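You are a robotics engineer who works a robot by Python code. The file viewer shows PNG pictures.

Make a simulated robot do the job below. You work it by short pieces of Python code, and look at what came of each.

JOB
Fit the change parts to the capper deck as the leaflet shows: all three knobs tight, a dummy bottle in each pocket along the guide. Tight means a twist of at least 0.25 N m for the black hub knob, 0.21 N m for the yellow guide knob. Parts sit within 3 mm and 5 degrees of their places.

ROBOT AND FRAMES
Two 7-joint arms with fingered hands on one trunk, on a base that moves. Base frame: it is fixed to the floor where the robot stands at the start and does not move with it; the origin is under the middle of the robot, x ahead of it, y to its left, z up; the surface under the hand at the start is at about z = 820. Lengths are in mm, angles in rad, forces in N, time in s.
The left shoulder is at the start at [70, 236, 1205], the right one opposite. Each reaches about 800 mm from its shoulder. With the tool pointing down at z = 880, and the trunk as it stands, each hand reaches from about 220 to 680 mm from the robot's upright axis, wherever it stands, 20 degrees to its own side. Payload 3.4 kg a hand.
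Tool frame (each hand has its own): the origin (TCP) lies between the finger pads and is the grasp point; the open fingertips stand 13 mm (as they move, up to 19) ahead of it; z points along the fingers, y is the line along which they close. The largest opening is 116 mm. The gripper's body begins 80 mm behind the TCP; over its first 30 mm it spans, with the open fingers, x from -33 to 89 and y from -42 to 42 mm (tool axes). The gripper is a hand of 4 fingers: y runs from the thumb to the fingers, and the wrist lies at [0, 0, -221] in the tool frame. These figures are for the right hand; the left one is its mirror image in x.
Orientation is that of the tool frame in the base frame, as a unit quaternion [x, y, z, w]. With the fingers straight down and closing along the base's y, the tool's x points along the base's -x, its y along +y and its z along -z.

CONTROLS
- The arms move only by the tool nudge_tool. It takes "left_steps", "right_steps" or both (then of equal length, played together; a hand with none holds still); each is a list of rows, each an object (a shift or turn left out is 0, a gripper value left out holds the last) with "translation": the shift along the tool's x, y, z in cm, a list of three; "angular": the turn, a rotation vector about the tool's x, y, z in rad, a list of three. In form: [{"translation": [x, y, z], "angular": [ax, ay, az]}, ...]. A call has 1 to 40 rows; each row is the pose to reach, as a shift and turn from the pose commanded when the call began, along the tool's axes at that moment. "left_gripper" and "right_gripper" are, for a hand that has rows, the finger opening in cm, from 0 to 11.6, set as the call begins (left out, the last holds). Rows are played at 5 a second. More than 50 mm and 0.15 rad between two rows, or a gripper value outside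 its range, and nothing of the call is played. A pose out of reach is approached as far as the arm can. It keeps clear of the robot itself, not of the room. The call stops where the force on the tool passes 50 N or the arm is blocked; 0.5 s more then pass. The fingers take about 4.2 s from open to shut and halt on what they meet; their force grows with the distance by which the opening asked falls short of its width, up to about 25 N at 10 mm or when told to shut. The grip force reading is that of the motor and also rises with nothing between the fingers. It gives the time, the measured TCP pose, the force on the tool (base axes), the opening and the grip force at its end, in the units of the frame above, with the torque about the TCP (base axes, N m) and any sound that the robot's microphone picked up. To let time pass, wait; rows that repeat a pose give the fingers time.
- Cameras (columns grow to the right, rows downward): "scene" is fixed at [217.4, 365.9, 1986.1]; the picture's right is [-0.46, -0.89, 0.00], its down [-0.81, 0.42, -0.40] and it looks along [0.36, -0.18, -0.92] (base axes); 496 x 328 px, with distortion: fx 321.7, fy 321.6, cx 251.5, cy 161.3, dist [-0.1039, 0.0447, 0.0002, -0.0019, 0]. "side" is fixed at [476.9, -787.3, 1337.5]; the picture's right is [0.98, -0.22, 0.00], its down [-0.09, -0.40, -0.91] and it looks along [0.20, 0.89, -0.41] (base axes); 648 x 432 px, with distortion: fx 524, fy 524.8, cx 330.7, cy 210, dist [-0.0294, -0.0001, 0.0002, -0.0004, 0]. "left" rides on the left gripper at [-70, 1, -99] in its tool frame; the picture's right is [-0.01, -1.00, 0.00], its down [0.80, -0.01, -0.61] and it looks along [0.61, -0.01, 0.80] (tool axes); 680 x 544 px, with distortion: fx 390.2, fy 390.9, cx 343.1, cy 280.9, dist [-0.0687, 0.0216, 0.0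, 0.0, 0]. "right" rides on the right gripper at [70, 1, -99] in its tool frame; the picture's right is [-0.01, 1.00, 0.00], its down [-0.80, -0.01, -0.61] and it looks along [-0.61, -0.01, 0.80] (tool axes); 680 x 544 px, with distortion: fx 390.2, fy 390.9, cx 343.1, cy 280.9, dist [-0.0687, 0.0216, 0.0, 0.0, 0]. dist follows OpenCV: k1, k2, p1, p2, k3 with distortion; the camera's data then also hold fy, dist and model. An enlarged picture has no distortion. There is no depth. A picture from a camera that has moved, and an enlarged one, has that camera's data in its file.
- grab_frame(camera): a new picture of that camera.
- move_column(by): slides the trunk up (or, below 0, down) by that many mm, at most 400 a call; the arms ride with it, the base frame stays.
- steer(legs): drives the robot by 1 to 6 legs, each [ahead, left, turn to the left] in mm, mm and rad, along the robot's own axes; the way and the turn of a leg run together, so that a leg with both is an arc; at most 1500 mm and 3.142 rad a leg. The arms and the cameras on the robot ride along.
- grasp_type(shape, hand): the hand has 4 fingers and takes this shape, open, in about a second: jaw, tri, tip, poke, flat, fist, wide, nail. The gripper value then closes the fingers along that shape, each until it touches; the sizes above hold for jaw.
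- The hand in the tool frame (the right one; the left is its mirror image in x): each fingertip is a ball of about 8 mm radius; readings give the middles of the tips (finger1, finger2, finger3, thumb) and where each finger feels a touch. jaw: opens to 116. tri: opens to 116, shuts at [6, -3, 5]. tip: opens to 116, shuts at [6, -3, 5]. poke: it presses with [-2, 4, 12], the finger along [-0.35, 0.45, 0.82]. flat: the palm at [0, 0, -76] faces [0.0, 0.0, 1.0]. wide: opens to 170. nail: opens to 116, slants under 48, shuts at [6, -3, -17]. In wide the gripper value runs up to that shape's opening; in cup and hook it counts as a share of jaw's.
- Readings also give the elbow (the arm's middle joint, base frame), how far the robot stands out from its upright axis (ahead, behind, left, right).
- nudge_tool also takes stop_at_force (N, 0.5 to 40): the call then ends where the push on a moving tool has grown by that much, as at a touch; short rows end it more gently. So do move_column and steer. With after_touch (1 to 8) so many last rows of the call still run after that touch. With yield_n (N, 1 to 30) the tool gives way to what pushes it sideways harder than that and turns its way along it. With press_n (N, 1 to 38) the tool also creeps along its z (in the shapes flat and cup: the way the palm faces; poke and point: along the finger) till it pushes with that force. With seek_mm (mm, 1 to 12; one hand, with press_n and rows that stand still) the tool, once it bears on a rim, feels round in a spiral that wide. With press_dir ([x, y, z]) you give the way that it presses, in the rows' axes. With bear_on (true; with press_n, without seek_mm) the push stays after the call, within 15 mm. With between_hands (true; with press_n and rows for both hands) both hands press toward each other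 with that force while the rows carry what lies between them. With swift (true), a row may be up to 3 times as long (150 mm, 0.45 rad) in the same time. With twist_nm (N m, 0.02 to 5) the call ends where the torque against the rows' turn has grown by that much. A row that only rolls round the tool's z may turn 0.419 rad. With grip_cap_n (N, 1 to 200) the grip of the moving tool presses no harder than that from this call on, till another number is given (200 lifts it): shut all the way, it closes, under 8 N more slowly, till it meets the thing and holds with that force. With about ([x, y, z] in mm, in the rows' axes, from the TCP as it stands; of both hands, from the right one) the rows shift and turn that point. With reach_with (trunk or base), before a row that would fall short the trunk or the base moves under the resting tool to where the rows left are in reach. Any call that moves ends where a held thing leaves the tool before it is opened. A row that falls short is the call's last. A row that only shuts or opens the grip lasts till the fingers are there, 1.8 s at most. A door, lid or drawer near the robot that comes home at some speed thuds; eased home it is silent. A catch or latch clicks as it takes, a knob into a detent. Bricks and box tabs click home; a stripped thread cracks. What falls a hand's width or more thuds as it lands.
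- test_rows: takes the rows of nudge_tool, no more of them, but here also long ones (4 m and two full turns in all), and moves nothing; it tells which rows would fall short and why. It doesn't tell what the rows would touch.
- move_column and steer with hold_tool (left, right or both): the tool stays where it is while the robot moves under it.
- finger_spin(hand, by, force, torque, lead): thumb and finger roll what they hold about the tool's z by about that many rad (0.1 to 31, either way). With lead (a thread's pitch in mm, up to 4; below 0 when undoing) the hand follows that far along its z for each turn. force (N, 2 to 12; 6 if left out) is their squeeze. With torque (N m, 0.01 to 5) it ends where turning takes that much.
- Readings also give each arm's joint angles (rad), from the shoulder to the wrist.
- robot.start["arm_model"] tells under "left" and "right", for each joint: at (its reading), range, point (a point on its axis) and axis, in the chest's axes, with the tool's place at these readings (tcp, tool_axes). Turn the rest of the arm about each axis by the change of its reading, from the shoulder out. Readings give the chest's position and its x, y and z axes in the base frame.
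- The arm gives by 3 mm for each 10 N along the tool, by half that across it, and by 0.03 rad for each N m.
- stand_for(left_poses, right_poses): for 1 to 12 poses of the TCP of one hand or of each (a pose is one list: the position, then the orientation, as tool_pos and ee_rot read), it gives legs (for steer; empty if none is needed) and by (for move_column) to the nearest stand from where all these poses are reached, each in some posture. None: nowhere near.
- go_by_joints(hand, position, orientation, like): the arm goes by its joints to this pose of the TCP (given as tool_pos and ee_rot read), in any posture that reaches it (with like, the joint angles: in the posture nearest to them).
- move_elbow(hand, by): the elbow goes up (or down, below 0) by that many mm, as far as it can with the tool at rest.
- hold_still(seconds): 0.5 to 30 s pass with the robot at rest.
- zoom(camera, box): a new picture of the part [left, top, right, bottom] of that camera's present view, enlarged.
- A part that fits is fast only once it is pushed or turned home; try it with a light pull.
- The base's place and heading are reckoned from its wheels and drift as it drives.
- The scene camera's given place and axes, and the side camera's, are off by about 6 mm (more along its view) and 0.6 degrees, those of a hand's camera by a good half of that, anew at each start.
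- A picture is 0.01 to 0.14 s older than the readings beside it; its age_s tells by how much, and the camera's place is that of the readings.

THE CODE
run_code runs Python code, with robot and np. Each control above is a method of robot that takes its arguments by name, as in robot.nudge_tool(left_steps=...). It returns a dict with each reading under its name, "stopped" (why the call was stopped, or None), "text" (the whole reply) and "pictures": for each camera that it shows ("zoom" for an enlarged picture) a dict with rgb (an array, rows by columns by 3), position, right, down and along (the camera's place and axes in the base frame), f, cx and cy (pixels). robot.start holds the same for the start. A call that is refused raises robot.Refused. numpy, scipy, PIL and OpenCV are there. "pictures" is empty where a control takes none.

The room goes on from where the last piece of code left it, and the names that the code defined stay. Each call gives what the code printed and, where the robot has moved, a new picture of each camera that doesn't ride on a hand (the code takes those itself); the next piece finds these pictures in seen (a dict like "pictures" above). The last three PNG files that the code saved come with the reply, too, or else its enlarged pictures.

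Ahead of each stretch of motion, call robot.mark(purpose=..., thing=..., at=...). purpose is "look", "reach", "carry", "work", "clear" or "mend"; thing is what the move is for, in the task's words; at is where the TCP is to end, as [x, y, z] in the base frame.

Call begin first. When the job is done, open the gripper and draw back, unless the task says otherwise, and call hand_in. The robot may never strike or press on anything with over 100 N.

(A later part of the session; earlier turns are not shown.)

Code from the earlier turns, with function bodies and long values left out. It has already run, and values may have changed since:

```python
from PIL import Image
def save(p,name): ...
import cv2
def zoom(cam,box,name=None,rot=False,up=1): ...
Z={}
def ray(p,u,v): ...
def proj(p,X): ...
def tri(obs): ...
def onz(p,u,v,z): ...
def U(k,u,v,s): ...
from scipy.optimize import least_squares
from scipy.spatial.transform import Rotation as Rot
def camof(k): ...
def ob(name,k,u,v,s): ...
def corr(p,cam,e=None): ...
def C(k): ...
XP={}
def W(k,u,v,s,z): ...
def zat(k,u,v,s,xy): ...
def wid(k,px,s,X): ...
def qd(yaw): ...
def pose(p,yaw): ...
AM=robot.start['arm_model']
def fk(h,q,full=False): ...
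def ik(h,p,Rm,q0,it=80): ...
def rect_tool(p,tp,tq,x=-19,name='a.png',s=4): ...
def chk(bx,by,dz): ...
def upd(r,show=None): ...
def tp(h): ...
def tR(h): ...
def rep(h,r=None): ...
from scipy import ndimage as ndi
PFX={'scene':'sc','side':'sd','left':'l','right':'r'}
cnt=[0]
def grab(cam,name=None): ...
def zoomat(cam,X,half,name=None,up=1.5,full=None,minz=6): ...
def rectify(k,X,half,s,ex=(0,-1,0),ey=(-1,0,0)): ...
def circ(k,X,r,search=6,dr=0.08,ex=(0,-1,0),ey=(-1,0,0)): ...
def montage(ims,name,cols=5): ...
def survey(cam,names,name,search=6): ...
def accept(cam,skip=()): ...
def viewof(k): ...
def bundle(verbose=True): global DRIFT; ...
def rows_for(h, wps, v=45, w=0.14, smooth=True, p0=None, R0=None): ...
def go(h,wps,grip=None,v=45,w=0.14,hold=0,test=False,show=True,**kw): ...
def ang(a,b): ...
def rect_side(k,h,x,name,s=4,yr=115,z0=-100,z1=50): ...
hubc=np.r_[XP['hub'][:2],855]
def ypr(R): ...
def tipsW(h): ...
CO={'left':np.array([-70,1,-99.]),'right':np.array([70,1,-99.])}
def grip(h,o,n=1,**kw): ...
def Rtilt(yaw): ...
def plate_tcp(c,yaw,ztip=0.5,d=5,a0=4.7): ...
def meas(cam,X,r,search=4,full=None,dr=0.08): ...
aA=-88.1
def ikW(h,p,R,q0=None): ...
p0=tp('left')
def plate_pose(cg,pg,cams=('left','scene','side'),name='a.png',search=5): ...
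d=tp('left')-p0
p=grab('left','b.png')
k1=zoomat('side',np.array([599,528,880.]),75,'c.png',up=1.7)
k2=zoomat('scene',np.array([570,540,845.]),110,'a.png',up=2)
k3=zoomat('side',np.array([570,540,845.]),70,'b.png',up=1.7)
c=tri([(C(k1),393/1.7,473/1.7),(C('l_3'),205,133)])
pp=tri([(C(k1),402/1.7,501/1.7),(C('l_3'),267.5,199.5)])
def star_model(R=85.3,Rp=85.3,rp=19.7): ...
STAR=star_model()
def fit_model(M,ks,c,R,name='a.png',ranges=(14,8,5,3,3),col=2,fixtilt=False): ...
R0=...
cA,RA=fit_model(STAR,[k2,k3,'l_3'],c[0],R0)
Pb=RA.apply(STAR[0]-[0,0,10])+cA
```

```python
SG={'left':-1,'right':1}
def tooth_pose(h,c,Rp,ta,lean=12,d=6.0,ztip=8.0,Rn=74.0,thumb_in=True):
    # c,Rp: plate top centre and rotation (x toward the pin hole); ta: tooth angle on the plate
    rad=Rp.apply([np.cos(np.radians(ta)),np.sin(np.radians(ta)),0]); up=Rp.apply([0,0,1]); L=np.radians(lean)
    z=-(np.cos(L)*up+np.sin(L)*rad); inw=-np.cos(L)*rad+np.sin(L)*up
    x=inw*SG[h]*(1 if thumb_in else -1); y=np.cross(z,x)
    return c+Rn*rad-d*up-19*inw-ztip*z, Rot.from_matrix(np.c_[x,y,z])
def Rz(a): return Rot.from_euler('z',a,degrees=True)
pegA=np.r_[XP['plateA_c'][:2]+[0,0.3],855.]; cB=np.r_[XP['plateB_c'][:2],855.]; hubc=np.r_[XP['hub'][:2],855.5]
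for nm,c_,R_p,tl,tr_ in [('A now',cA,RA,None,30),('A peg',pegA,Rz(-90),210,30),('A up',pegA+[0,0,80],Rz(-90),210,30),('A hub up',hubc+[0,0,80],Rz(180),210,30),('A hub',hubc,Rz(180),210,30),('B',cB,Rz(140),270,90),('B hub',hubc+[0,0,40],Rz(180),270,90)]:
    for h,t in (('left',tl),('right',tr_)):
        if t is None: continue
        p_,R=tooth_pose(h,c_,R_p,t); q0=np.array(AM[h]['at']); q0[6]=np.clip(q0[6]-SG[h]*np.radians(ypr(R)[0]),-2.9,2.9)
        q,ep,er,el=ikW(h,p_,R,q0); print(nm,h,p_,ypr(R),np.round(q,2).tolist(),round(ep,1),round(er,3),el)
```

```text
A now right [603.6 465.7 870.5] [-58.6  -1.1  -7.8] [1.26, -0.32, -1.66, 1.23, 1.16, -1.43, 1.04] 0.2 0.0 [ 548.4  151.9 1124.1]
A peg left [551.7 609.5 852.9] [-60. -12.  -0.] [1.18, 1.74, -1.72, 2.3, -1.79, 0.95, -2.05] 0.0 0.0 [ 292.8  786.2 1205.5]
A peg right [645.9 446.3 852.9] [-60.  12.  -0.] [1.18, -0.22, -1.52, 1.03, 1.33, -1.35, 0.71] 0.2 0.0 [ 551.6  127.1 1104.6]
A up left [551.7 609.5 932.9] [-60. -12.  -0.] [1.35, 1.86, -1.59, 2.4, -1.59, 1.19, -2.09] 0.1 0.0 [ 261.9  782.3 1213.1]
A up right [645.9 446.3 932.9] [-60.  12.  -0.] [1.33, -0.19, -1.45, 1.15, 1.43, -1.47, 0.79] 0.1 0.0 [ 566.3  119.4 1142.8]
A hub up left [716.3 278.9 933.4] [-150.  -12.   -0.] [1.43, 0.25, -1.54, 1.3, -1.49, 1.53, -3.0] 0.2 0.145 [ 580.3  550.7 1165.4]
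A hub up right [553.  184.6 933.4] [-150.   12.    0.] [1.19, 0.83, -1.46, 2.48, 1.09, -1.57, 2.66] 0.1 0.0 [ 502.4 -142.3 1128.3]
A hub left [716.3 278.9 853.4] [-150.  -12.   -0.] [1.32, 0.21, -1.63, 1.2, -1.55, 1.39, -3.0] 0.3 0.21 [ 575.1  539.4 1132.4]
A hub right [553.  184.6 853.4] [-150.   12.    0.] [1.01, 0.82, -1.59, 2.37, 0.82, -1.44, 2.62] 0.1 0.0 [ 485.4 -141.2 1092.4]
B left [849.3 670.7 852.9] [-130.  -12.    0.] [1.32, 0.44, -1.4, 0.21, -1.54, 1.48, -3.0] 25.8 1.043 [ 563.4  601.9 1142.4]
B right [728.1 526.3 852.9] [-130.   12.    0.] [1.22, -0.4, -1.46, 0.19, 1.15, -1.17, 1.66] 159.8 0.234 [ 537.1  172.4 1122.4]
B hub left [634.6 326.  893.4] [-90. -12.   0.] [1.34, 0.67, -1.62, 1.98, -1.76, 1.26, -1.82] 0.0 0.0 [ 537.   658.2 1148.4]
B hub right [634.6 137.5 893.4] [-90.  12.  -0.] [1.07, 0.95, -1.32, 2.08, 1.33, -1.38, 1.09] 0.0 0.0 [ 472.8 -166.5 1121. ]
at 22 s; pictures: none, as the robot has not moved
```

```python
def interp(h,wps,n,p0=None,R0=None):
    # wps: list of (fraction, pos, Rot); returns n poses
    ts=[0]+[w[0] for w in wps]; ps=[tp(h) if p0 is None else p0]+[np.array(w[1],float) for w in wps]; Rs=[tR(h) if R0 is None else R0]
    for w in wps: Rs.append(Rs[-1] if w[2] is None else (w[2] if isinstance(w[2],Rot) else qd(np.radians(w[2]))))
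    out=[]
    for i in range(1,n+1):
        t=min(i/n,ts[-1]); j=min(np.searchsorted(ts,t,side='left'),len(ts)-1); j=max(j,1); f=(t-ts[j-1])/(ts[j]-ts[j-1])
        out.append((ps[j-1]+(ps[j]-ps[j-1])*f,Rs[j-1]*Rot.from_rotvec((Rs[j-1].inv()*Rs[j]).as_rotvec()*f)))
    return out
def torows(h,poses):
    p0,R0=tp(h),tR(h)
    return [{'translation':(R0.inv().apply(p-p0)/10).tolist(),'angular':(R0.inv()*R).as_rotvec().tolist()} for p,R in poses]
def lowest(h,poses,y=66):
    T=np.array([[x,yy,8] for x in(-19,19) for yy in(-y,y)]+[[SG[h]*85,0,-95]])
    return [int((R.apply(T)+p)[:,2].min()-8) for p,R in poses]
def play(test=False,grips={},**kw):
    a={};hs=[]
    for h in('left','right'):
        if h in kw: a[h+'_steps']=torows(h,kw.pop(h));hs.append(h)
    if test:
        t=robot.test_rows(**a);print(t['text']);return t
    for h,g in grips.items(): a[h+'_gripper']=g/10
    r=upd(robot.nudge_tool(**a,**kw))
    for i,h in enumerate(hs): rep(h,r if i==len(hs)-1 else None)
    return r
gR,RR=tooth_pose('right',cA,RA,30,lean=8,d=7.5,ztip=9); nA=RA.apply([0,0,1])
L=interp('left',[(2/14,tp('left')+[-5,15,45],None),(11/14,[522,665,925],120)],14)
Rr=interp('right',[(12/14,gR+nA*65,RR),(1,gR+nA*35,RR)],14)
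print(lowest('left',L),lowest('right',Rr,45))
play(test=True,left=L+[L[-1]],right=Rr+[(gR,RR)])
```

```text
[885, 908, 906, 905, 904, 903, 903, 904, 905, 907, 909, 909, 909, 909] [1115, 1097, 1078, 1059, 1041, 1022, 1003, 985, 966, 947, 929, 910, 895, 881]
every row is in reach
left fingertips at the last pose, as now bent (base frame): [[460.0, 652.0, 919.0], [480.0, 620.0, 919.0], [580.0, 678.0, 919.0], [564.0, 712.0, 920.0]]
right fingertips at the last pose, as now bent (base frame): [[649.0, 516.0, 875.0], [668.0, 484.0, 878.0], [557.0, 416.0, 860.0], [538.0, 448.0, 857.0]]
at 22 s; pictures: scene, side
```

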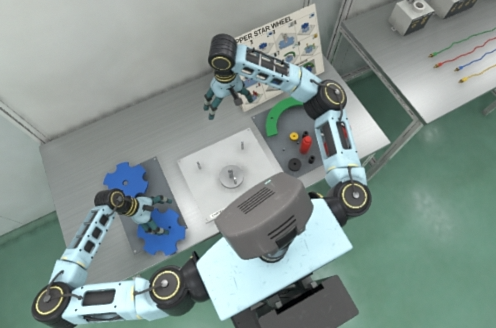

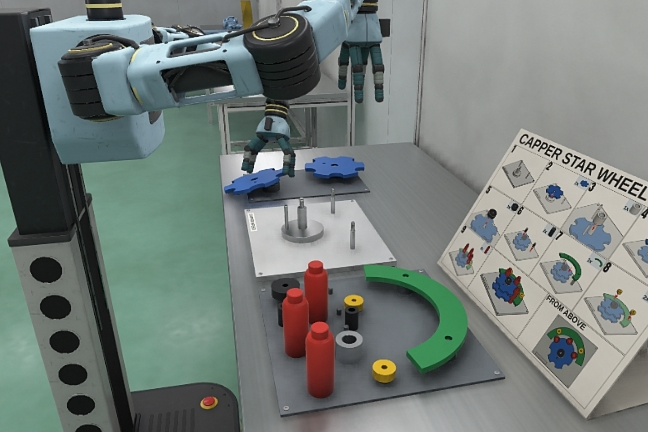

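```python
robot.mark(purpose='mend',thing='star wheel plate',at=gR.tolist())
play(left=L,right=Rr,grips={'left':64,'right':64})
def keep(cam):
    cnt[0]+=1;k='%s_f%d'%(PFX[cam],cnt[0]);Z[k]=grab(cam);return k
kr=keep('right');kl=keep('left')
ks=zoomat('side',np.array([580,500,870.]),85,'c.png',up=1.7)
cr,Rr_=fit_model(STAR,[kr],cA,RA,'a.png')
cl,Rl_=fit_model(STAR,[kl],cA,RA,'b.png')
cs,Rs_=fit_model(STAR,[ks,kr,kl],cA,RA,None)
```

```text
t 26.6 left [521.1 665.  923.8] yaw,pitch,roll [-240.16, 0.26, 0.02] F [-0.3, 0.3, 1.2] T [-0.01, 0.0, 0.03] open 63.7 grip 0.1
   q [1.316, 1.922, -1.58, 2.409, -1.703, 1.335, 1.025] tips [[-18.5, 39.3, 5.0], [18.7, 40.6, 5.5], [18.7, -40.1, 4.8], [-19.7, -40.4, 3.9]]
t 26.6 right [593.8 470.2 906.6] yaw,pitch,roll [-58.57, -4.77, -7.67] F [0.6, 0.8, -0.7] T [-0.01, 0.02, -0.02] open 64.2 grip 0.1
   q [1.456, -0.377, -1.728, 1.257, 1.34, -1.443, 1.126] tips [[18.0, 40.5, 4.9], [-19.2, 39.6, 5.1], [-18.6, -39.8, 5.2], [18.8, -40.3, 4.8]]
   | left joints allow a turn about the tool's z of: [4.014, -1.92]
   | right joints allow a turn about the tool's z of: [1.92, -4.014]
centre [554.3 543.  853.3] tilt 15.0 toward 154 angle -89.9 n [129] med px 0.27
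centre [555.6 544.7 851.2] tilt 15.2 toward 151 angle -90.4 n [288] med px 0.25
centre [555.7 544.9 851.4] tilt 15.3 toward 151 angle -90.2 n [209, 41, 287] med px 0.48
at 27 s; pictures: scene, side, c.png, a.png, b.png
```

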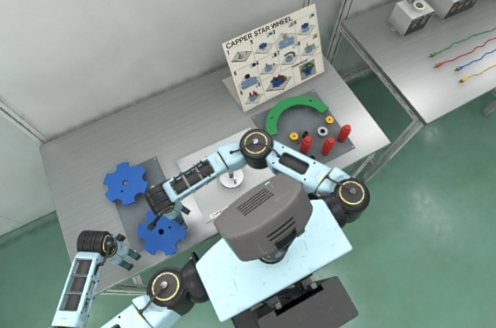

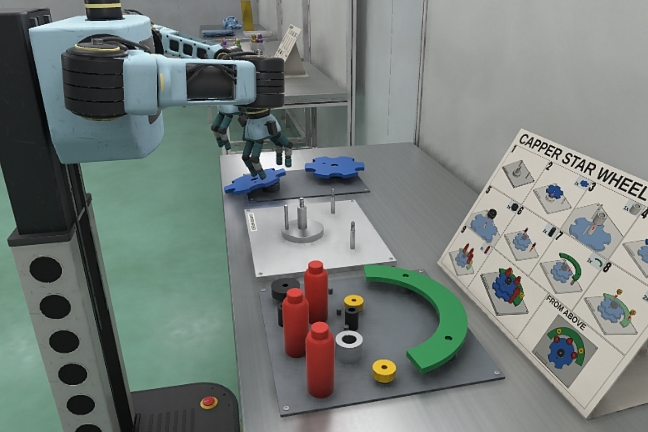

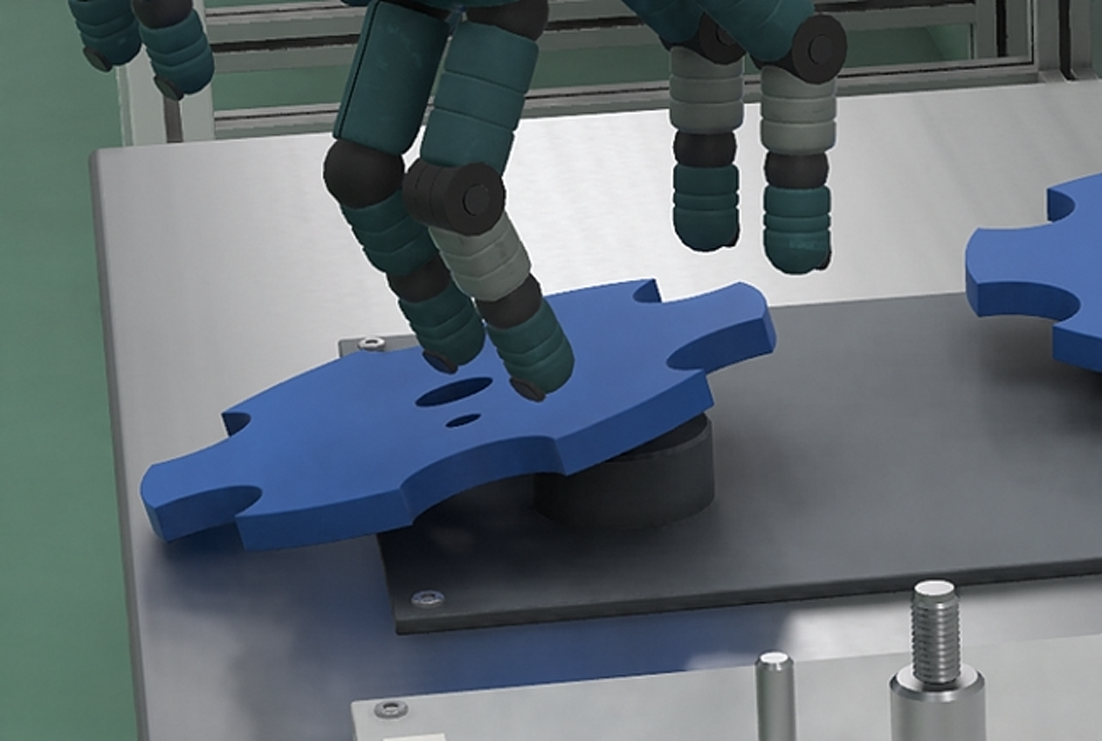

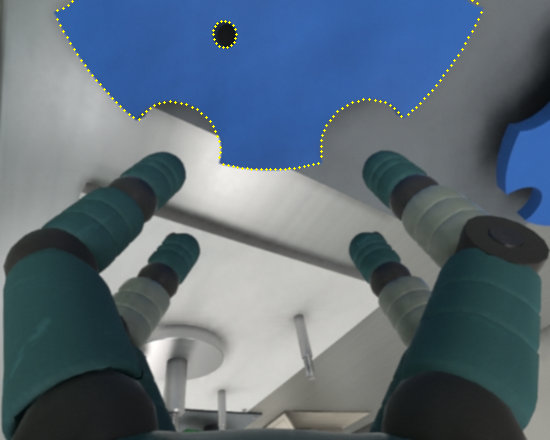

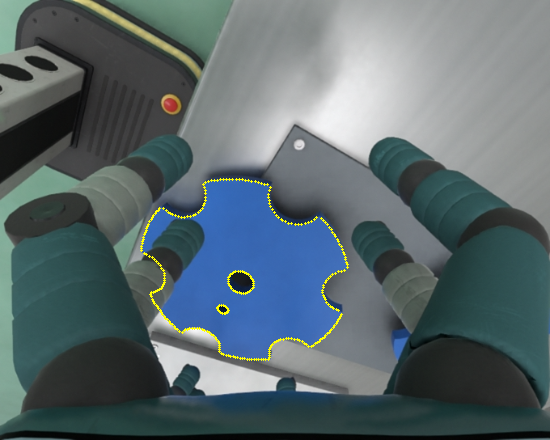

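```python
fit_model(STAR,[ks],cA,RA,None);fit_model(STAR,[k3],cA,RA,None)
cA=np.array([555.0,544.2,851.8]);RA=Rs_
gR,RR=tooth_pose('right',cA,RA,30,lean=8,d=7.0,ztip=5)
robot.mark(purpose='mend',thing='star wheel plate',at=gR.tolist())
r=go('right',[(gR+nA*15,RR,12),(gR,RR,8)]);print(gR)
grip('right',25,n=1,grip_cap_n=14)
kr=keep('right');kl=keep('left')
ks=zoomat('side',np.array([580,500,870.]),85,'c.png',up=1.7)
cr,Rr_=fit_model(STAR,[kr],cA,RA,'a.png')
cs,Rs_=fit_model(STAR,[ks,kl],cA,RA,'b.png')
print(Rs_.inv().apply(tipsW('right')-cs))
```

```text
centre [557.8 550.2 849.8] tilt 15.3 toward 152 angle -90.3 n [265] med px 0.24
centre [557.8 551.3 849.4] tilt 15.3 toward 152 angle -90.3 n [254] med px 0.24
t 28.2 right [602.1 464.6 867.2] yaw,pitch,roll [-58.67, -5.42, -7.92] F [0.2, -0.2, 0.3] T [0.0, -0.01, -0.02] open 64.2 grip 0.0
   q [1.384, -0.377, -1.794, 1.211, 1.288, -1.382, 1.107] tips [[18.0, 40.5, 4.9], [-19.2, 39.6, 5.1], [-18.6, -39.8, 5.2], [18.8, -40.3, 4.8]]
   | right joints allow a turn about the tool's z of: [1.92, -4.014]
[601.2 464.5 868.5]
t 29.5 right [601.5 466.1 868.6] yaw,pitch,roll [-58.51, -5.43, -7.91] F [-0.4, 0.0, 0.4] T [-0.01, -0.03, 0.04] open 33.9 grip 14.1
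   q [1.384, -0.379, -1.794, 1.208, 1.288, -1.384, 1.107] tips [[18.5, 29.0, 5.0], [-19.2, 7.2, -2.3], [-19.1, -7.2, -2.2], [18.9, -26.1, 3.6]]
   | left_mean force: [0.0, 0.0, 0.04]
   | right_mean force: [-0.17, -0.11, -0.12]
   | right_touch: [[18.3, 24.0, 4.9], -, -, [18.8, -20.2, 3.3]]
   | right joints allow a turn about the tool's z of: [1.92, -4.014]
centre [554.6 544.  853.6] tilt 15.4 toward 151 angle -89.7 n [83] med px 0.25
centre [555.6 545.5 851.5] tilt 15.2 toward 150 angle -89.8 n [149, 279] med px 0.33
[[ 50.3  61.8  -6.5]
 [ 94.4  61.7  -4.7]
 [101.4  49.1  -4.9]
 [ 77.2  13.7  -5.6]]
at 30 s; pictures: scene, side, c.png, a.png, b.png
```

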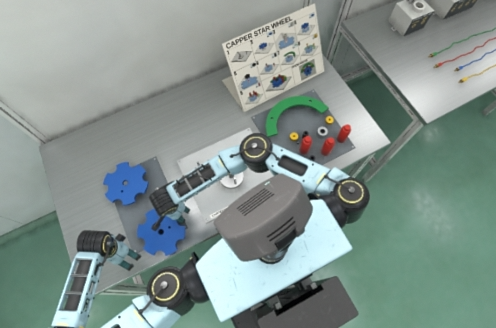

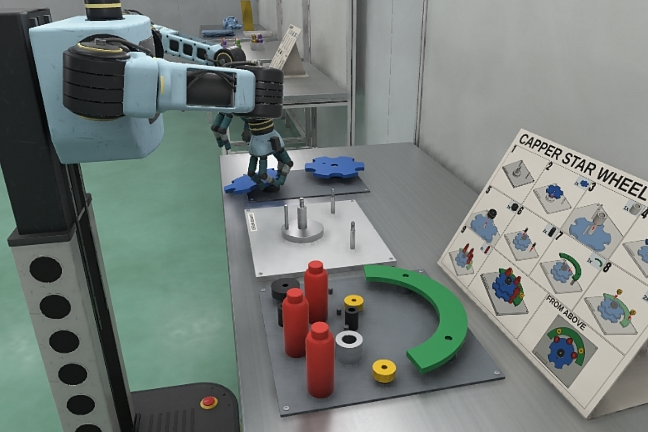

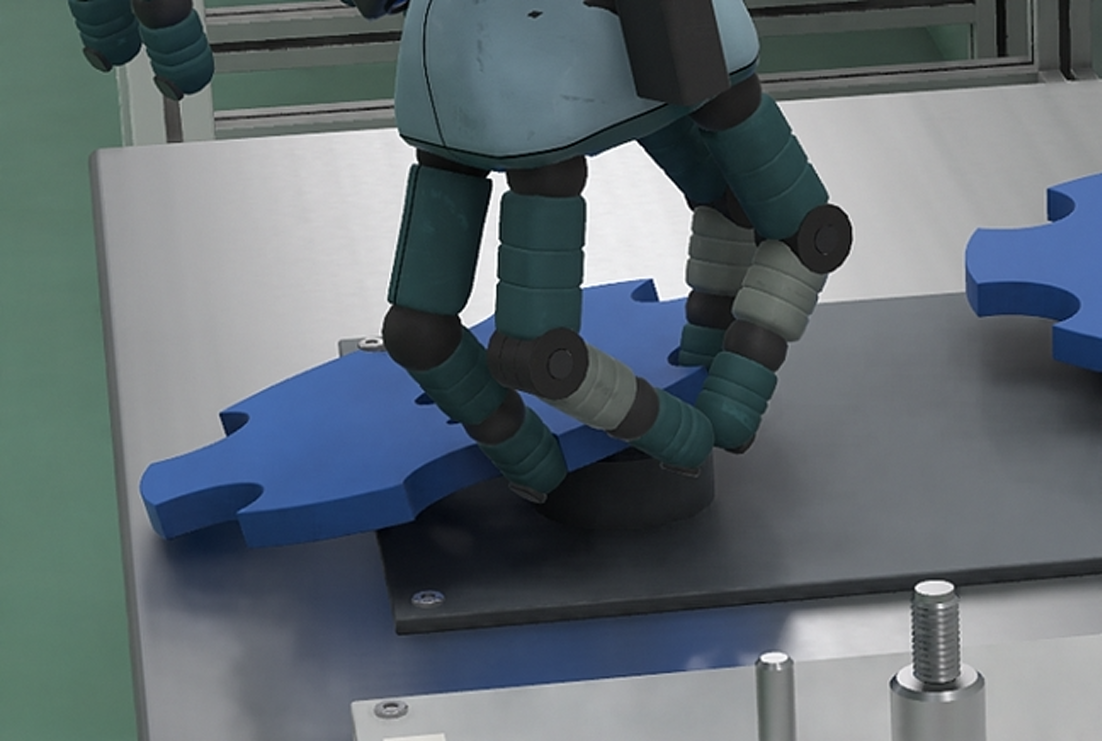

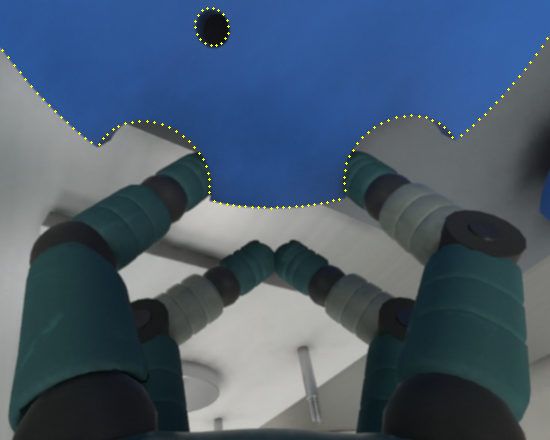

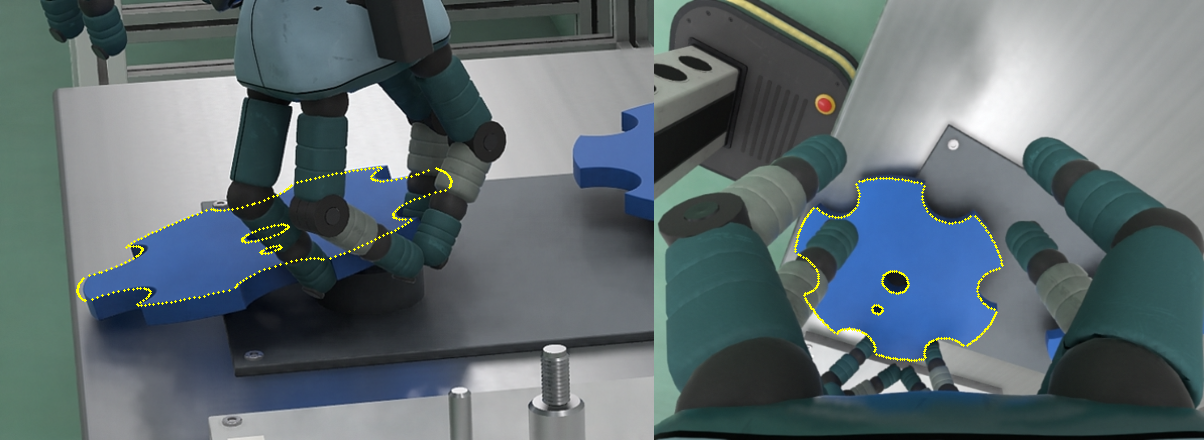

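```python
cA=np.array([555.3,544.9,851.8]);RA=Rs_
pegT=np.array([597,527.5,851.])
def rel(h,c,R): return R.inv().apply(tp(h)-c),R.inv()*tR(h)
def follow(rl,path): return [(c+R.apply(rl[0]),R*rl[1]) for c,R in path]
rr=rel('right',cA,RA)
n0=RA.apply([0,0,1]); ax=np.cross(n0,[0,0,1]); ax=ax/np.linalg.norm(ax)*np.arccos(n0[2])
dv=pegT[:2]-cA[:2]; dv*=32/np.linalg.norm(dv)
path=[]
for f in np.linspace(0,1,11):
    R=Rot.from_rotvec(ax*f)*RA; n=R.apply([0,0,1]); xy=cA[:2]+dv*f
    hd=n[:2]/max(np.linalg.norm(n[:2]),1e-9); e=pegT+np.r_[8*hd,0]
    z=e[2]+(10-n[:2]@(xy-e[:2]))/n[2]
    path.append((np.r_[xy,z],R))
off=cA[2]-path[0][0][2]; print(off)
path=[(c+[0,0,off*(1-f)],R) for (c,R),f in zip(path,np.linspace(0,1,11))][1:]
Rr=follow(rr,path); print([p for p,_ in Rr][::3])
c1,R1=path[-1]
gL,RL=tooth_pose('left',c1,R1,210,lean=0,d=7.5,ztip=5,thumb_in=False)
L=interp('left',[(1,gL+[0,0,35],RL)],10); print(lowest('left',L,40),gL)
t=play(test=True,left=L+[(gL,RL)],right=Rr+[Rr[-1]])
if 'every row' in t['text']:
    robot.mark(purpose='mend',thing='star wheel plate',at=Rr[-1][0].tolist())
    play(left=L,right=Rr)
    kr=keep('right');kl=keep('left')
    ks=zoomat('side',np.array([590,520,870.]),85,'c.png',up=1.7)
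    cr,Rr_=fit_model(STAR,[kr],c1,R1,'a.png')
    cl,Rl_=fit_model(STAR,[kl],c1,R1,'b.png')
```

```text
0.4543563038762386
[array([604.8, 464.7, 868.2]), array([614.5, 460.5, 865.8]), array([623.7, 456.6, 861.8]), array([632.4, 453. , 856.3])]
[904, 901, 898, 895, 892, 889, 886, 883, 880, 877] [536.8 612.2 858.5]
every row is in reach
left fingertips at the last pose, as now bent (base frame): [[493.0, 609.0, 855.0], [512.0, 576.0, 855.0], [581.0, 617.0, 855.0], [561.0, 650.0, 856.0]]
right fingertips at the last pose, as now bent (base frame): [[648.0, 483.0, 854.0], [648.0, 439.0, 855.0], [636.0, 431.0, 855.0], [600.0, 455.0, 854.0]]
t 32.0 left [537.5 612.5 893.1] yaw,pitch,roll [-238.67, 0.11, -0.2] F [0.4, -0.1, -0.5] T [0.03, 0.04, 0.01] open 63.7 grip 0.1
   q [1.253, 1.707, -1.618, 2.417, -1.82, 1.3, 1.292] tips [[-18.5, 39.3, 5.0], [18.7, 40.6, 5.5], [18.7, -40.1, 4.8], [-19.7, -40.4, 3.9]]
t 32.0 right [632.2 451.2 856. ] yaw,pitch,roll [-59.24, 7.63, -0.67] F [-1.2, 0.0, 0.4] T [0.02, -0.01, 0.0] open 33.4 grip 13.7
   q [1.292, -0.248, -1.679, 1.098, 1.428, -1.307, 0.822] tips [[18.5, 29.0, 5.0], [-19.1, 7.7, -0.3], [-19.8, -6.1, -1.2], [18.9, -26.1, 3.6]]
   | right_touch: [[18.9, 23.8, 4.6], -, -, [19.6, -20.6, 4.3]]
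   | left joints allow a turn about the tool's z of: [4.189, -1.571]
   | right joints allow a turn about the tool's z of: [2.269, -3.665]
centre [583.3 530.  862.3] tilt 1.1 toward -71 angle -88.4 n [85] med px 0.28
centre [583.9 532.  861.6] tilt 0.4 toward -89 angle -88.4 n [250] med px 0.25
at 32 s; pictures: scene, side, c.png, a.png, b.png
```

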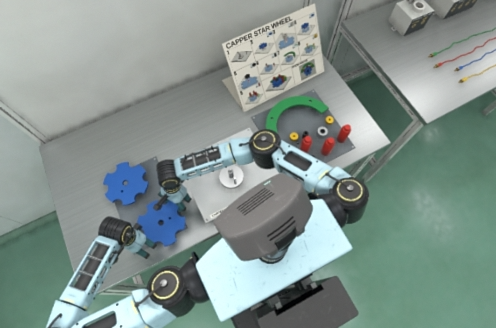

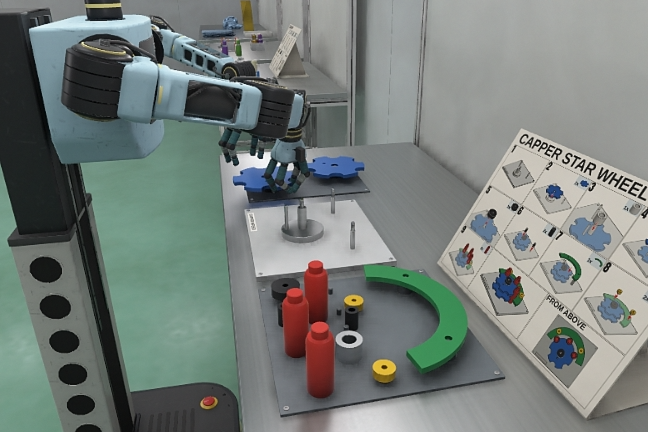

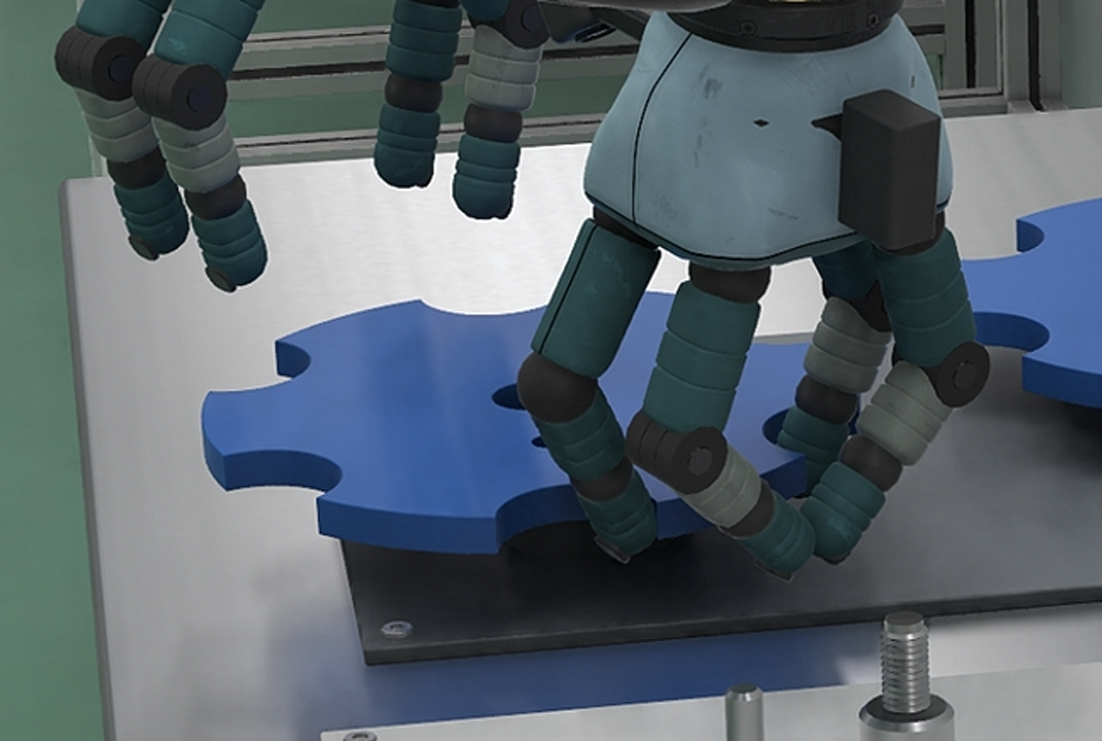

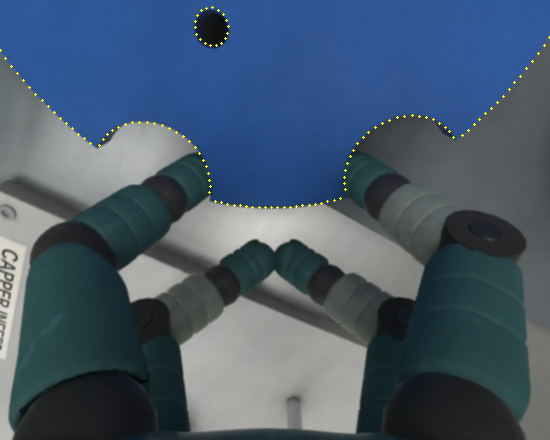

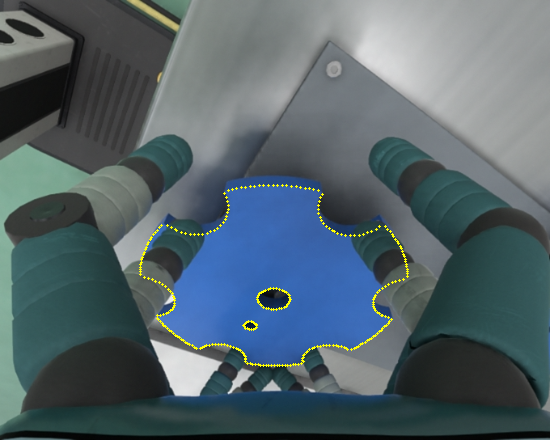

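```python
gL,RL=tooth_pose('left',cl,Rz(-88.4),210,lean=0,d=8,ztip=5,thumb_in=False)
robot.mark(purpose='reach',thing='star wheel plate',at=gL.tolist())
r=go('left',[(gL+[0,0,14],RL,12),(gL,RL,8)]);print(gL)
grip('left',0,n=1,grip_cap_n=14)
kr=keep('right');kl=keep('left')
ks=zoomat('scene',np.array([570,560,870.]),110,'c.png',up=2)
cr,Rr_=fit_model(STAR,[kr],cr,Rr_,'a.png')
cl,Rl_=fit_model(STAR,[kl],cl,Rl_,'b.png')
print(Rl_.inv().apply(tipsW('left')-cl))
```

```text
t 33.4 left [534.8 613.1 859.7] yaw,pitch,roll [-238.82, -0.06, 0.1] F [-0.1, -0.7, 0.1] T [0.02, 0.0, 0.03] open 63.7 grip 0.1
   q [1.18, 1.658, -1.677, 2.374, -1.927, 1.211, 1.33] tips [[-18.5, 39.3, 5.0], [18.7, 40.6, 5.5], [18.7, -40.1, 4.8], [-19.7, -40.4, 3.9]]
   | right_touch: [[18.3, 24.5, 3.8], -, -, [18.9, -20.7, 4.0]]
   | left joints allow a turn about the tool's z of: [4.189, -1.571]
[535.2 611.2 858.6]
t 38.5 left [535.  613.1 859.7] yaw,pitch,roll [-238.67, -0.11, 0.2] F [0.6, -0.5, 0.0] T [0.02, -0.02, -0.04] open 13.7 grip 3.1
   q [1.18, 1.658, -1.677, 2.375, -1.927, 1.21, 1.332] tips [[-19.0, 5.8, 4.4], [19.5, 29.0, 5.1], [18.5, -28.2, 5.4], [-18.4, -7.1, 3.5]]
   | left_mean force: [0.07, -0.17, -0.02]
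   | left_touch: [-, [18.2, 23.1, 4.5], [17.4, -23.0, 5.3], -]
   | right_mean force: [-0.24, 0.18, 0.39]
   | right_touch: [[18.5, 23.8, 3.5], -, -, [19.3, -21.2, 4.1]]
   | left joints allow a turn about the tool's z of: [4.189, -1.571]
centre [583.4 529.9 862.3] tilt 1.2 toward -75 angle -88.5 n [91] med px 0.25
centre [585.1 529.9 860.7] tilt 0.3 toward -62 angle -88.7 n [147] med px 0.30
[[ -97.9  -62.6   -6. ]
 [ -53.   -63.5   -6.6]
 [ -82.4  -14.5   -6.7]
 [-103.8  -51.2   -5. ]]
at 39 s; pictures: scene, side, c.png, a.png, b.png
```

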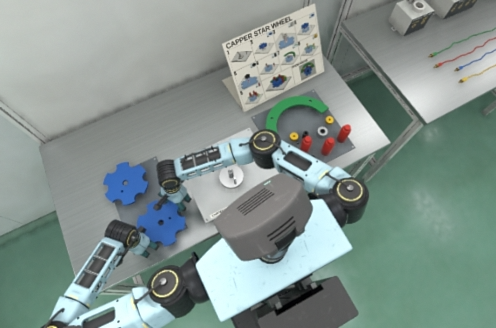

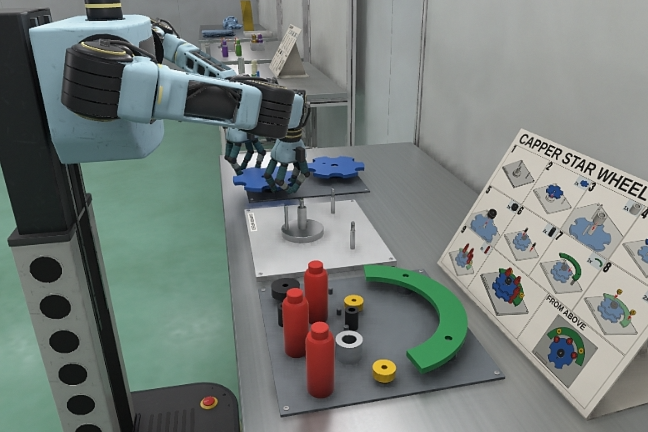

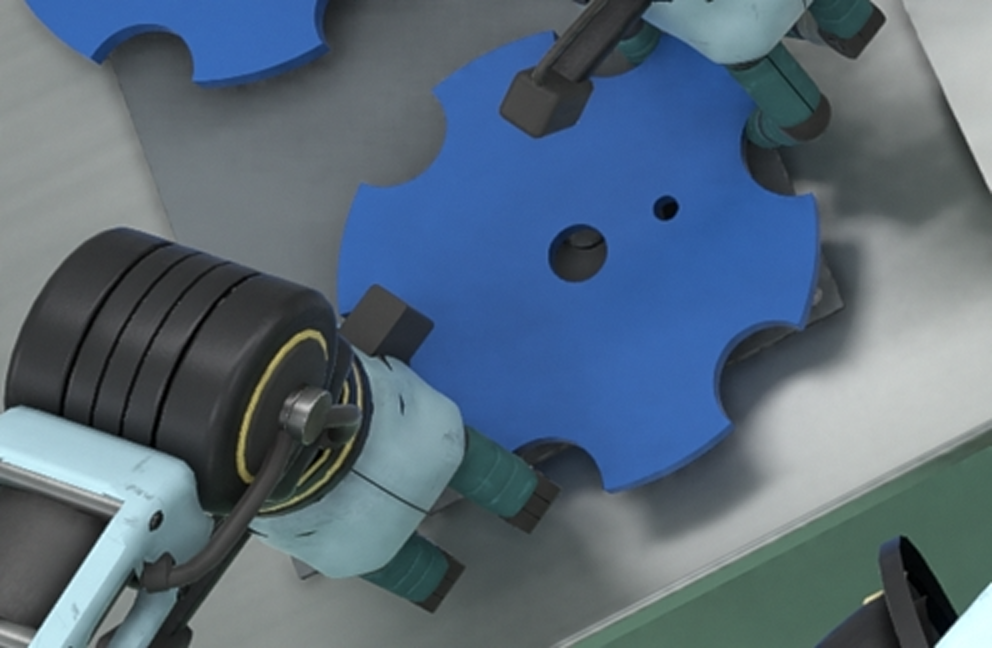

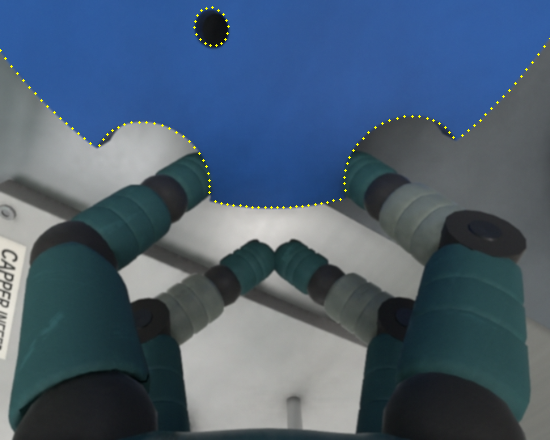

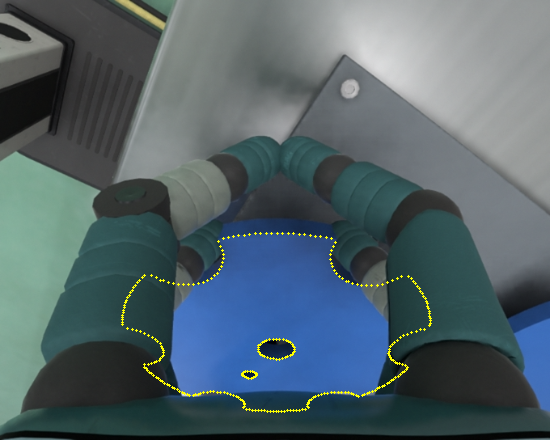

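```python
c0=np.array([584.3,530.3,861.4]);R0=Rz(-88.5)
RL_={h:rel(h,c0,R0) for h in('left','right')}
def both(path,**kw): return play(left=follow(RL_['left'],path),right=follow(RL_['right'],path),**kw)
robot.mark(purpose='carry',thing='star wheel plate',at=follow(RL_['right'],[(hubc,Rz(179.6))])[0][0].tolist())
both([(c0+[0,0,z],R0) for z in (3,7,12,16)])
kr=keep('right');kl=keep('left')
ks=zoomat('side',np.array([590,520,880.]),85,'c.png',up=1.7)
cr,Rr_=fit_model(STAR,[kr],cr+[0,0,16],Rr_,'a.png')
cl,Rl_=fit_model(STAR,[kl],cl+[0,0,16],Rl_,'b.png')
print(Rl_.inv().apply(tipsW('left')-cl))
```

```text
t 40.4 left [533.3 611.5 875.8] yaw,pitch,roll [-238.67, -0.11, 0.2] F [0.2, 0.5, -0.4] T [0.01, 0.0, 0.04] open 13.6 grip 3.0
   q [1.201, 1.686, -1.642, 2.407, -1.887, 1.251, 1.321] tips [[-19.0, 5.8, 4.4], [19.5, 29.0, 5.1], [18.5, -28.2, 5.4], [-18.4, -7.1, 3.5]]
t 40.4 right [632.8 452.4 871.1] yaw,pitch,roll [-59.03, 7.48, -0.64] F [-1.8, 0.5, -0.6] T [0.02, -0.05, 0.09] open 33.4 grip 13.9
   q [1.318, -0.243, -1.653, 1.119, 1.436, -1.339, 0.829] tips [[18.5, 29.0, 5.0], [-19.1, 7.7, -0.3], [-19.8, -6.1, -1.2], [17.8, -26.3, 4.5]]
   | left_touch: [-, [17.5, 22.8, 5.1], [19.1, -22.6, 4.8], -]
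   | right_touch: [[18.1, 24.4, 4.2], -, -, [18.7, -21.0, 3.9]]
   | left joints allow a turn about the tool's z of: [4.189, -1.571]
   | right joints allow a turn about the tool's z of: [2.094, -3.84]
centre [583.3 529.9 878.1] tilt 1.0 toward -60 angle -87.9 n [90] med px 0.25
centre [584.9 531.4 876.9] tilt 0.6 toward -61 angle -87.8 n [135] med px 0.25
[[ -95.7  -62.8   -6.6]
 [ -50.8  -64.3   -7.1]
 [ -79.5  -14.8   -7.2]
 [-101.5  -51.3   -5.7]]
at 41 s; pictures: scene, side, c.png, a.png, b.png
```

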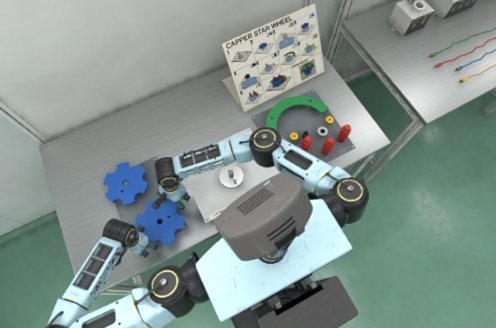

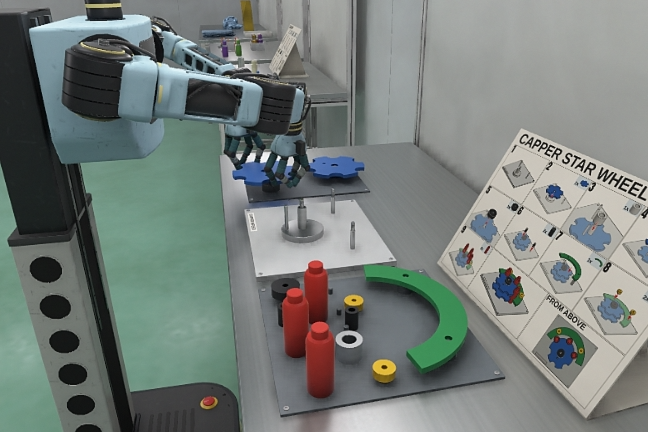

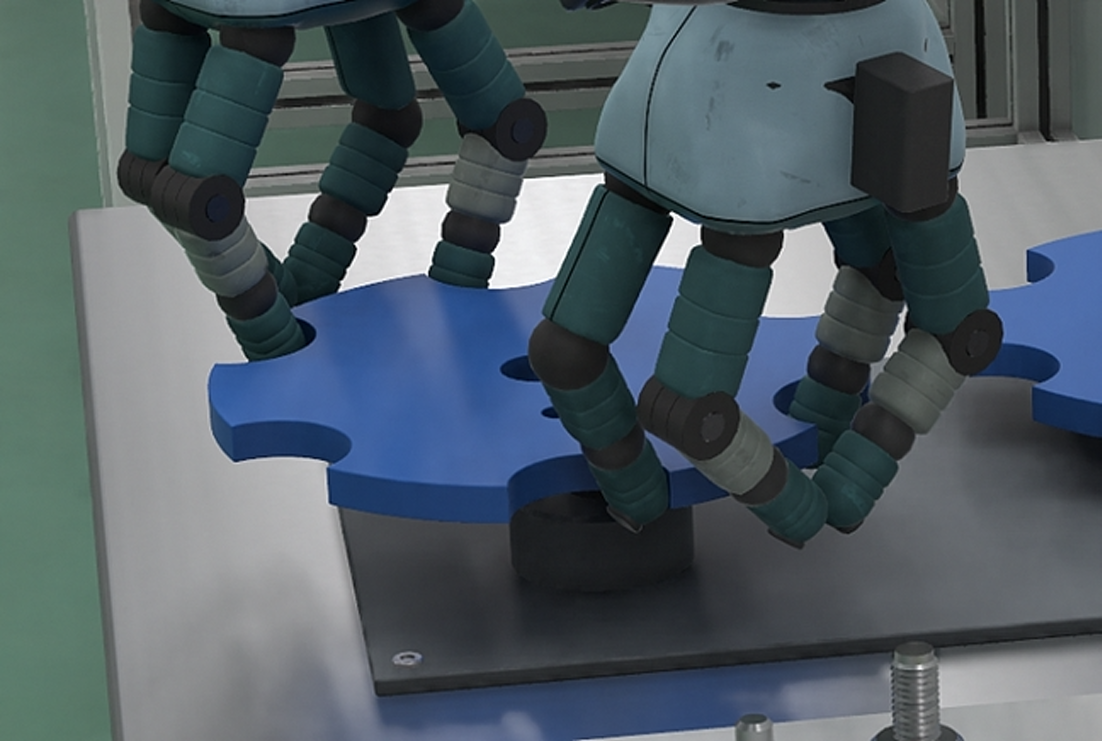

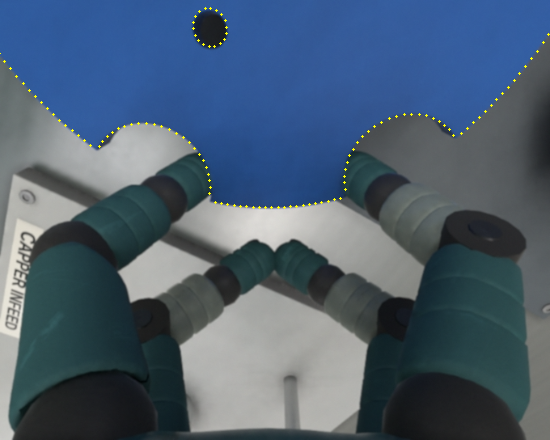

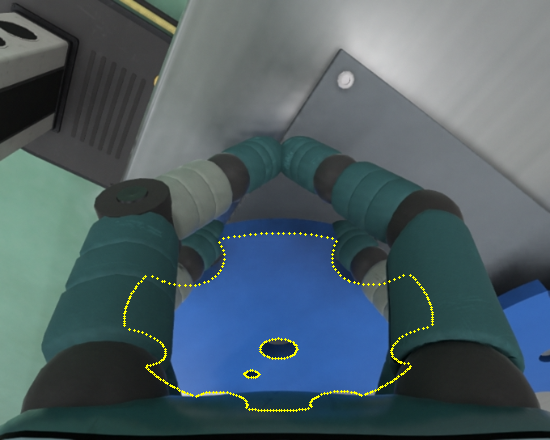

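```python
def tpm(h): return (tp(h)+grab(h)['position']-tR(h).apply(CO[h]))/2
CMD={'left':[tpm('left'),tR('left')],'right':[tpm('right'),Rz(0.3)*tR('right')*Rot.from_rotvec(np.radians([0.4,0.1,0]))]}
def torows(h,poses):
    p0,R0=CMD[h]
    return [{'translation':(R0.inv().apply(p-p0)/10).tolist(),'angular':(R0.inv()*R).as_rotvec().tolist()} for p,R in poses]
def play(test=False,grips={},blend=0.25,**kw):
    a={};hs={}
    for h in('left','right'):
        if h in kw: hs[h]=kw.pop(h);a[h+'_steps']=torows(h,hs[h])
    if test:
        t=robot.test_rows(**a);print(t['text'].split('\nleft fingertips')[0].split('\nright fingertips')[0]);return 'every row' in t['text']
    for h,g in grips.items(): a[h+'_gripper']=g/10
    r=upd(robot.nudge_tool(**a,**kw))
    for i,h in enumerate(hs):
        p,R=hs[h][-1]; pm=tpm(h); e=(R.inv()*tR(h)).as_rotvec()
        print(h,'off aim',pm-p,np.round(np.degrees(e),2).tolist())
        b=1 if (r['stopped'] or any(k in kw for k in('press_n','yield_n'))) else blend
        CMD[h]=[p+(pm-p)*b,R*Rot.from_rotvec(e*b)]
        rep(h,r if i==len(hs)-1 else None)
    return r
def rel(h,c,R): return R.inv().apply(CMD[h][0]-c),R.inv()*CMD[h][1]
c0=np.array([584.3,530.8,877.4]);a0=-87.85
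RL_={h:rel(h,c0,Rz(a0)) for h in('left','right')}
def ease(t): t=np.clip(t,0,1); return t*t*(3-2*t)
n=26;path=[]
for i in range(1,n+1):
    t=i/n;f=ease((t-.04)/.96)
    path.append((np.r_[c0[:2]+(hubc[:2]-[1,0]-c0[:2])*f,c0[2]+(940-c0[2])*ease(t/.36)-8*ease((t-.88)/.12)],Rz(a0+(-180.4-a0)*f)))
ok=both(path+[(np.r_[hubc[:2],856],path[-1][1])],test=True)
if ok:
    both(path)
    c1,R1=path[-1]
    kr=keep('right');kl=keep('left')
    ks=zoomat('side',c1-[0,0,15],65,'c.png',up=1.7);kc=zoomat('scene',c1,100)
    cr,Rr_=fit_model(STAR,[kr],c1,R1,None)
    cl,Rl_=fit_model(STAR,[kl],c1,R1,None)
    cs,Rs_=fit_model(STAR,[ks,kc],c1,R1,'b.png')
```

```text
every row is in reach
left off aim [-0.8 -2.2 -1.1] [-0.5, -0.08, -0.18]
t 48.4 left [716.2 275.7 928.5] yaw,pitch,roll [28.96, -0.2, -0.3] F [-2.7, -0.1, -0.5] T [-0.02, 0.02, -0.02] open 14.4 grip 2.7
   q [1.447, 0.241, -1.574, 1.452, -1.689, 1.525, 0.15] tips [[-19.0, 5.8, 4.4], [19.5, 29.0, 5.1], [18.5, -28.2, 5.4], [-18.4, -7.1, 3.5]]
right off aim [-2.8 -0.2 -0.7] [0.1, 0.2, 0.61]
t 48.4 right [550.5 186.6 924.5] yaw,pitch,roll [-151.82, 7.79, -0.06] F [1.7, 1.6, -1.6] T [-0.01, 0.01, -0.03] open 33.0 grip 14.4
   q [1.372, 0.773, -1.634, 2.433, 1.196, -1.499, 2.751] tips [[18.5, 29.0, 5.0], [-19.1, 7.7, -0.3], [-19.8, -6.1, -1.2], [18.8, -26.2, 3.8]]
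   | left_touch: [-, [18.0, 23.5, 4.8], [17.0, -21.8, 4.9], -]
   | right_touch: [[19.1, 24.5, 5.5], -, -, [19.2, -21.1, 3.9]]
   | left joints allow a turn about the tool's z of: [3.142, -2.793]
   | right joints allow a turn about the tool's z of: [0.349, -5.76]
centre [630.8 231.5 931.9] tilt 0.5 toward -157 angle 178.5 n [100] med px 0.31
centre [631.5 231.7 930.8] tilt 0.6 toward -136 angle 178.4 n [135] med px 0.28
centre [633.  230.7 930.7] tilt 0.7 toward -129 angle 178.5 n [216, 231] med px 0.28
at 49 s; pictures: scene, side, c.png, b.png
```

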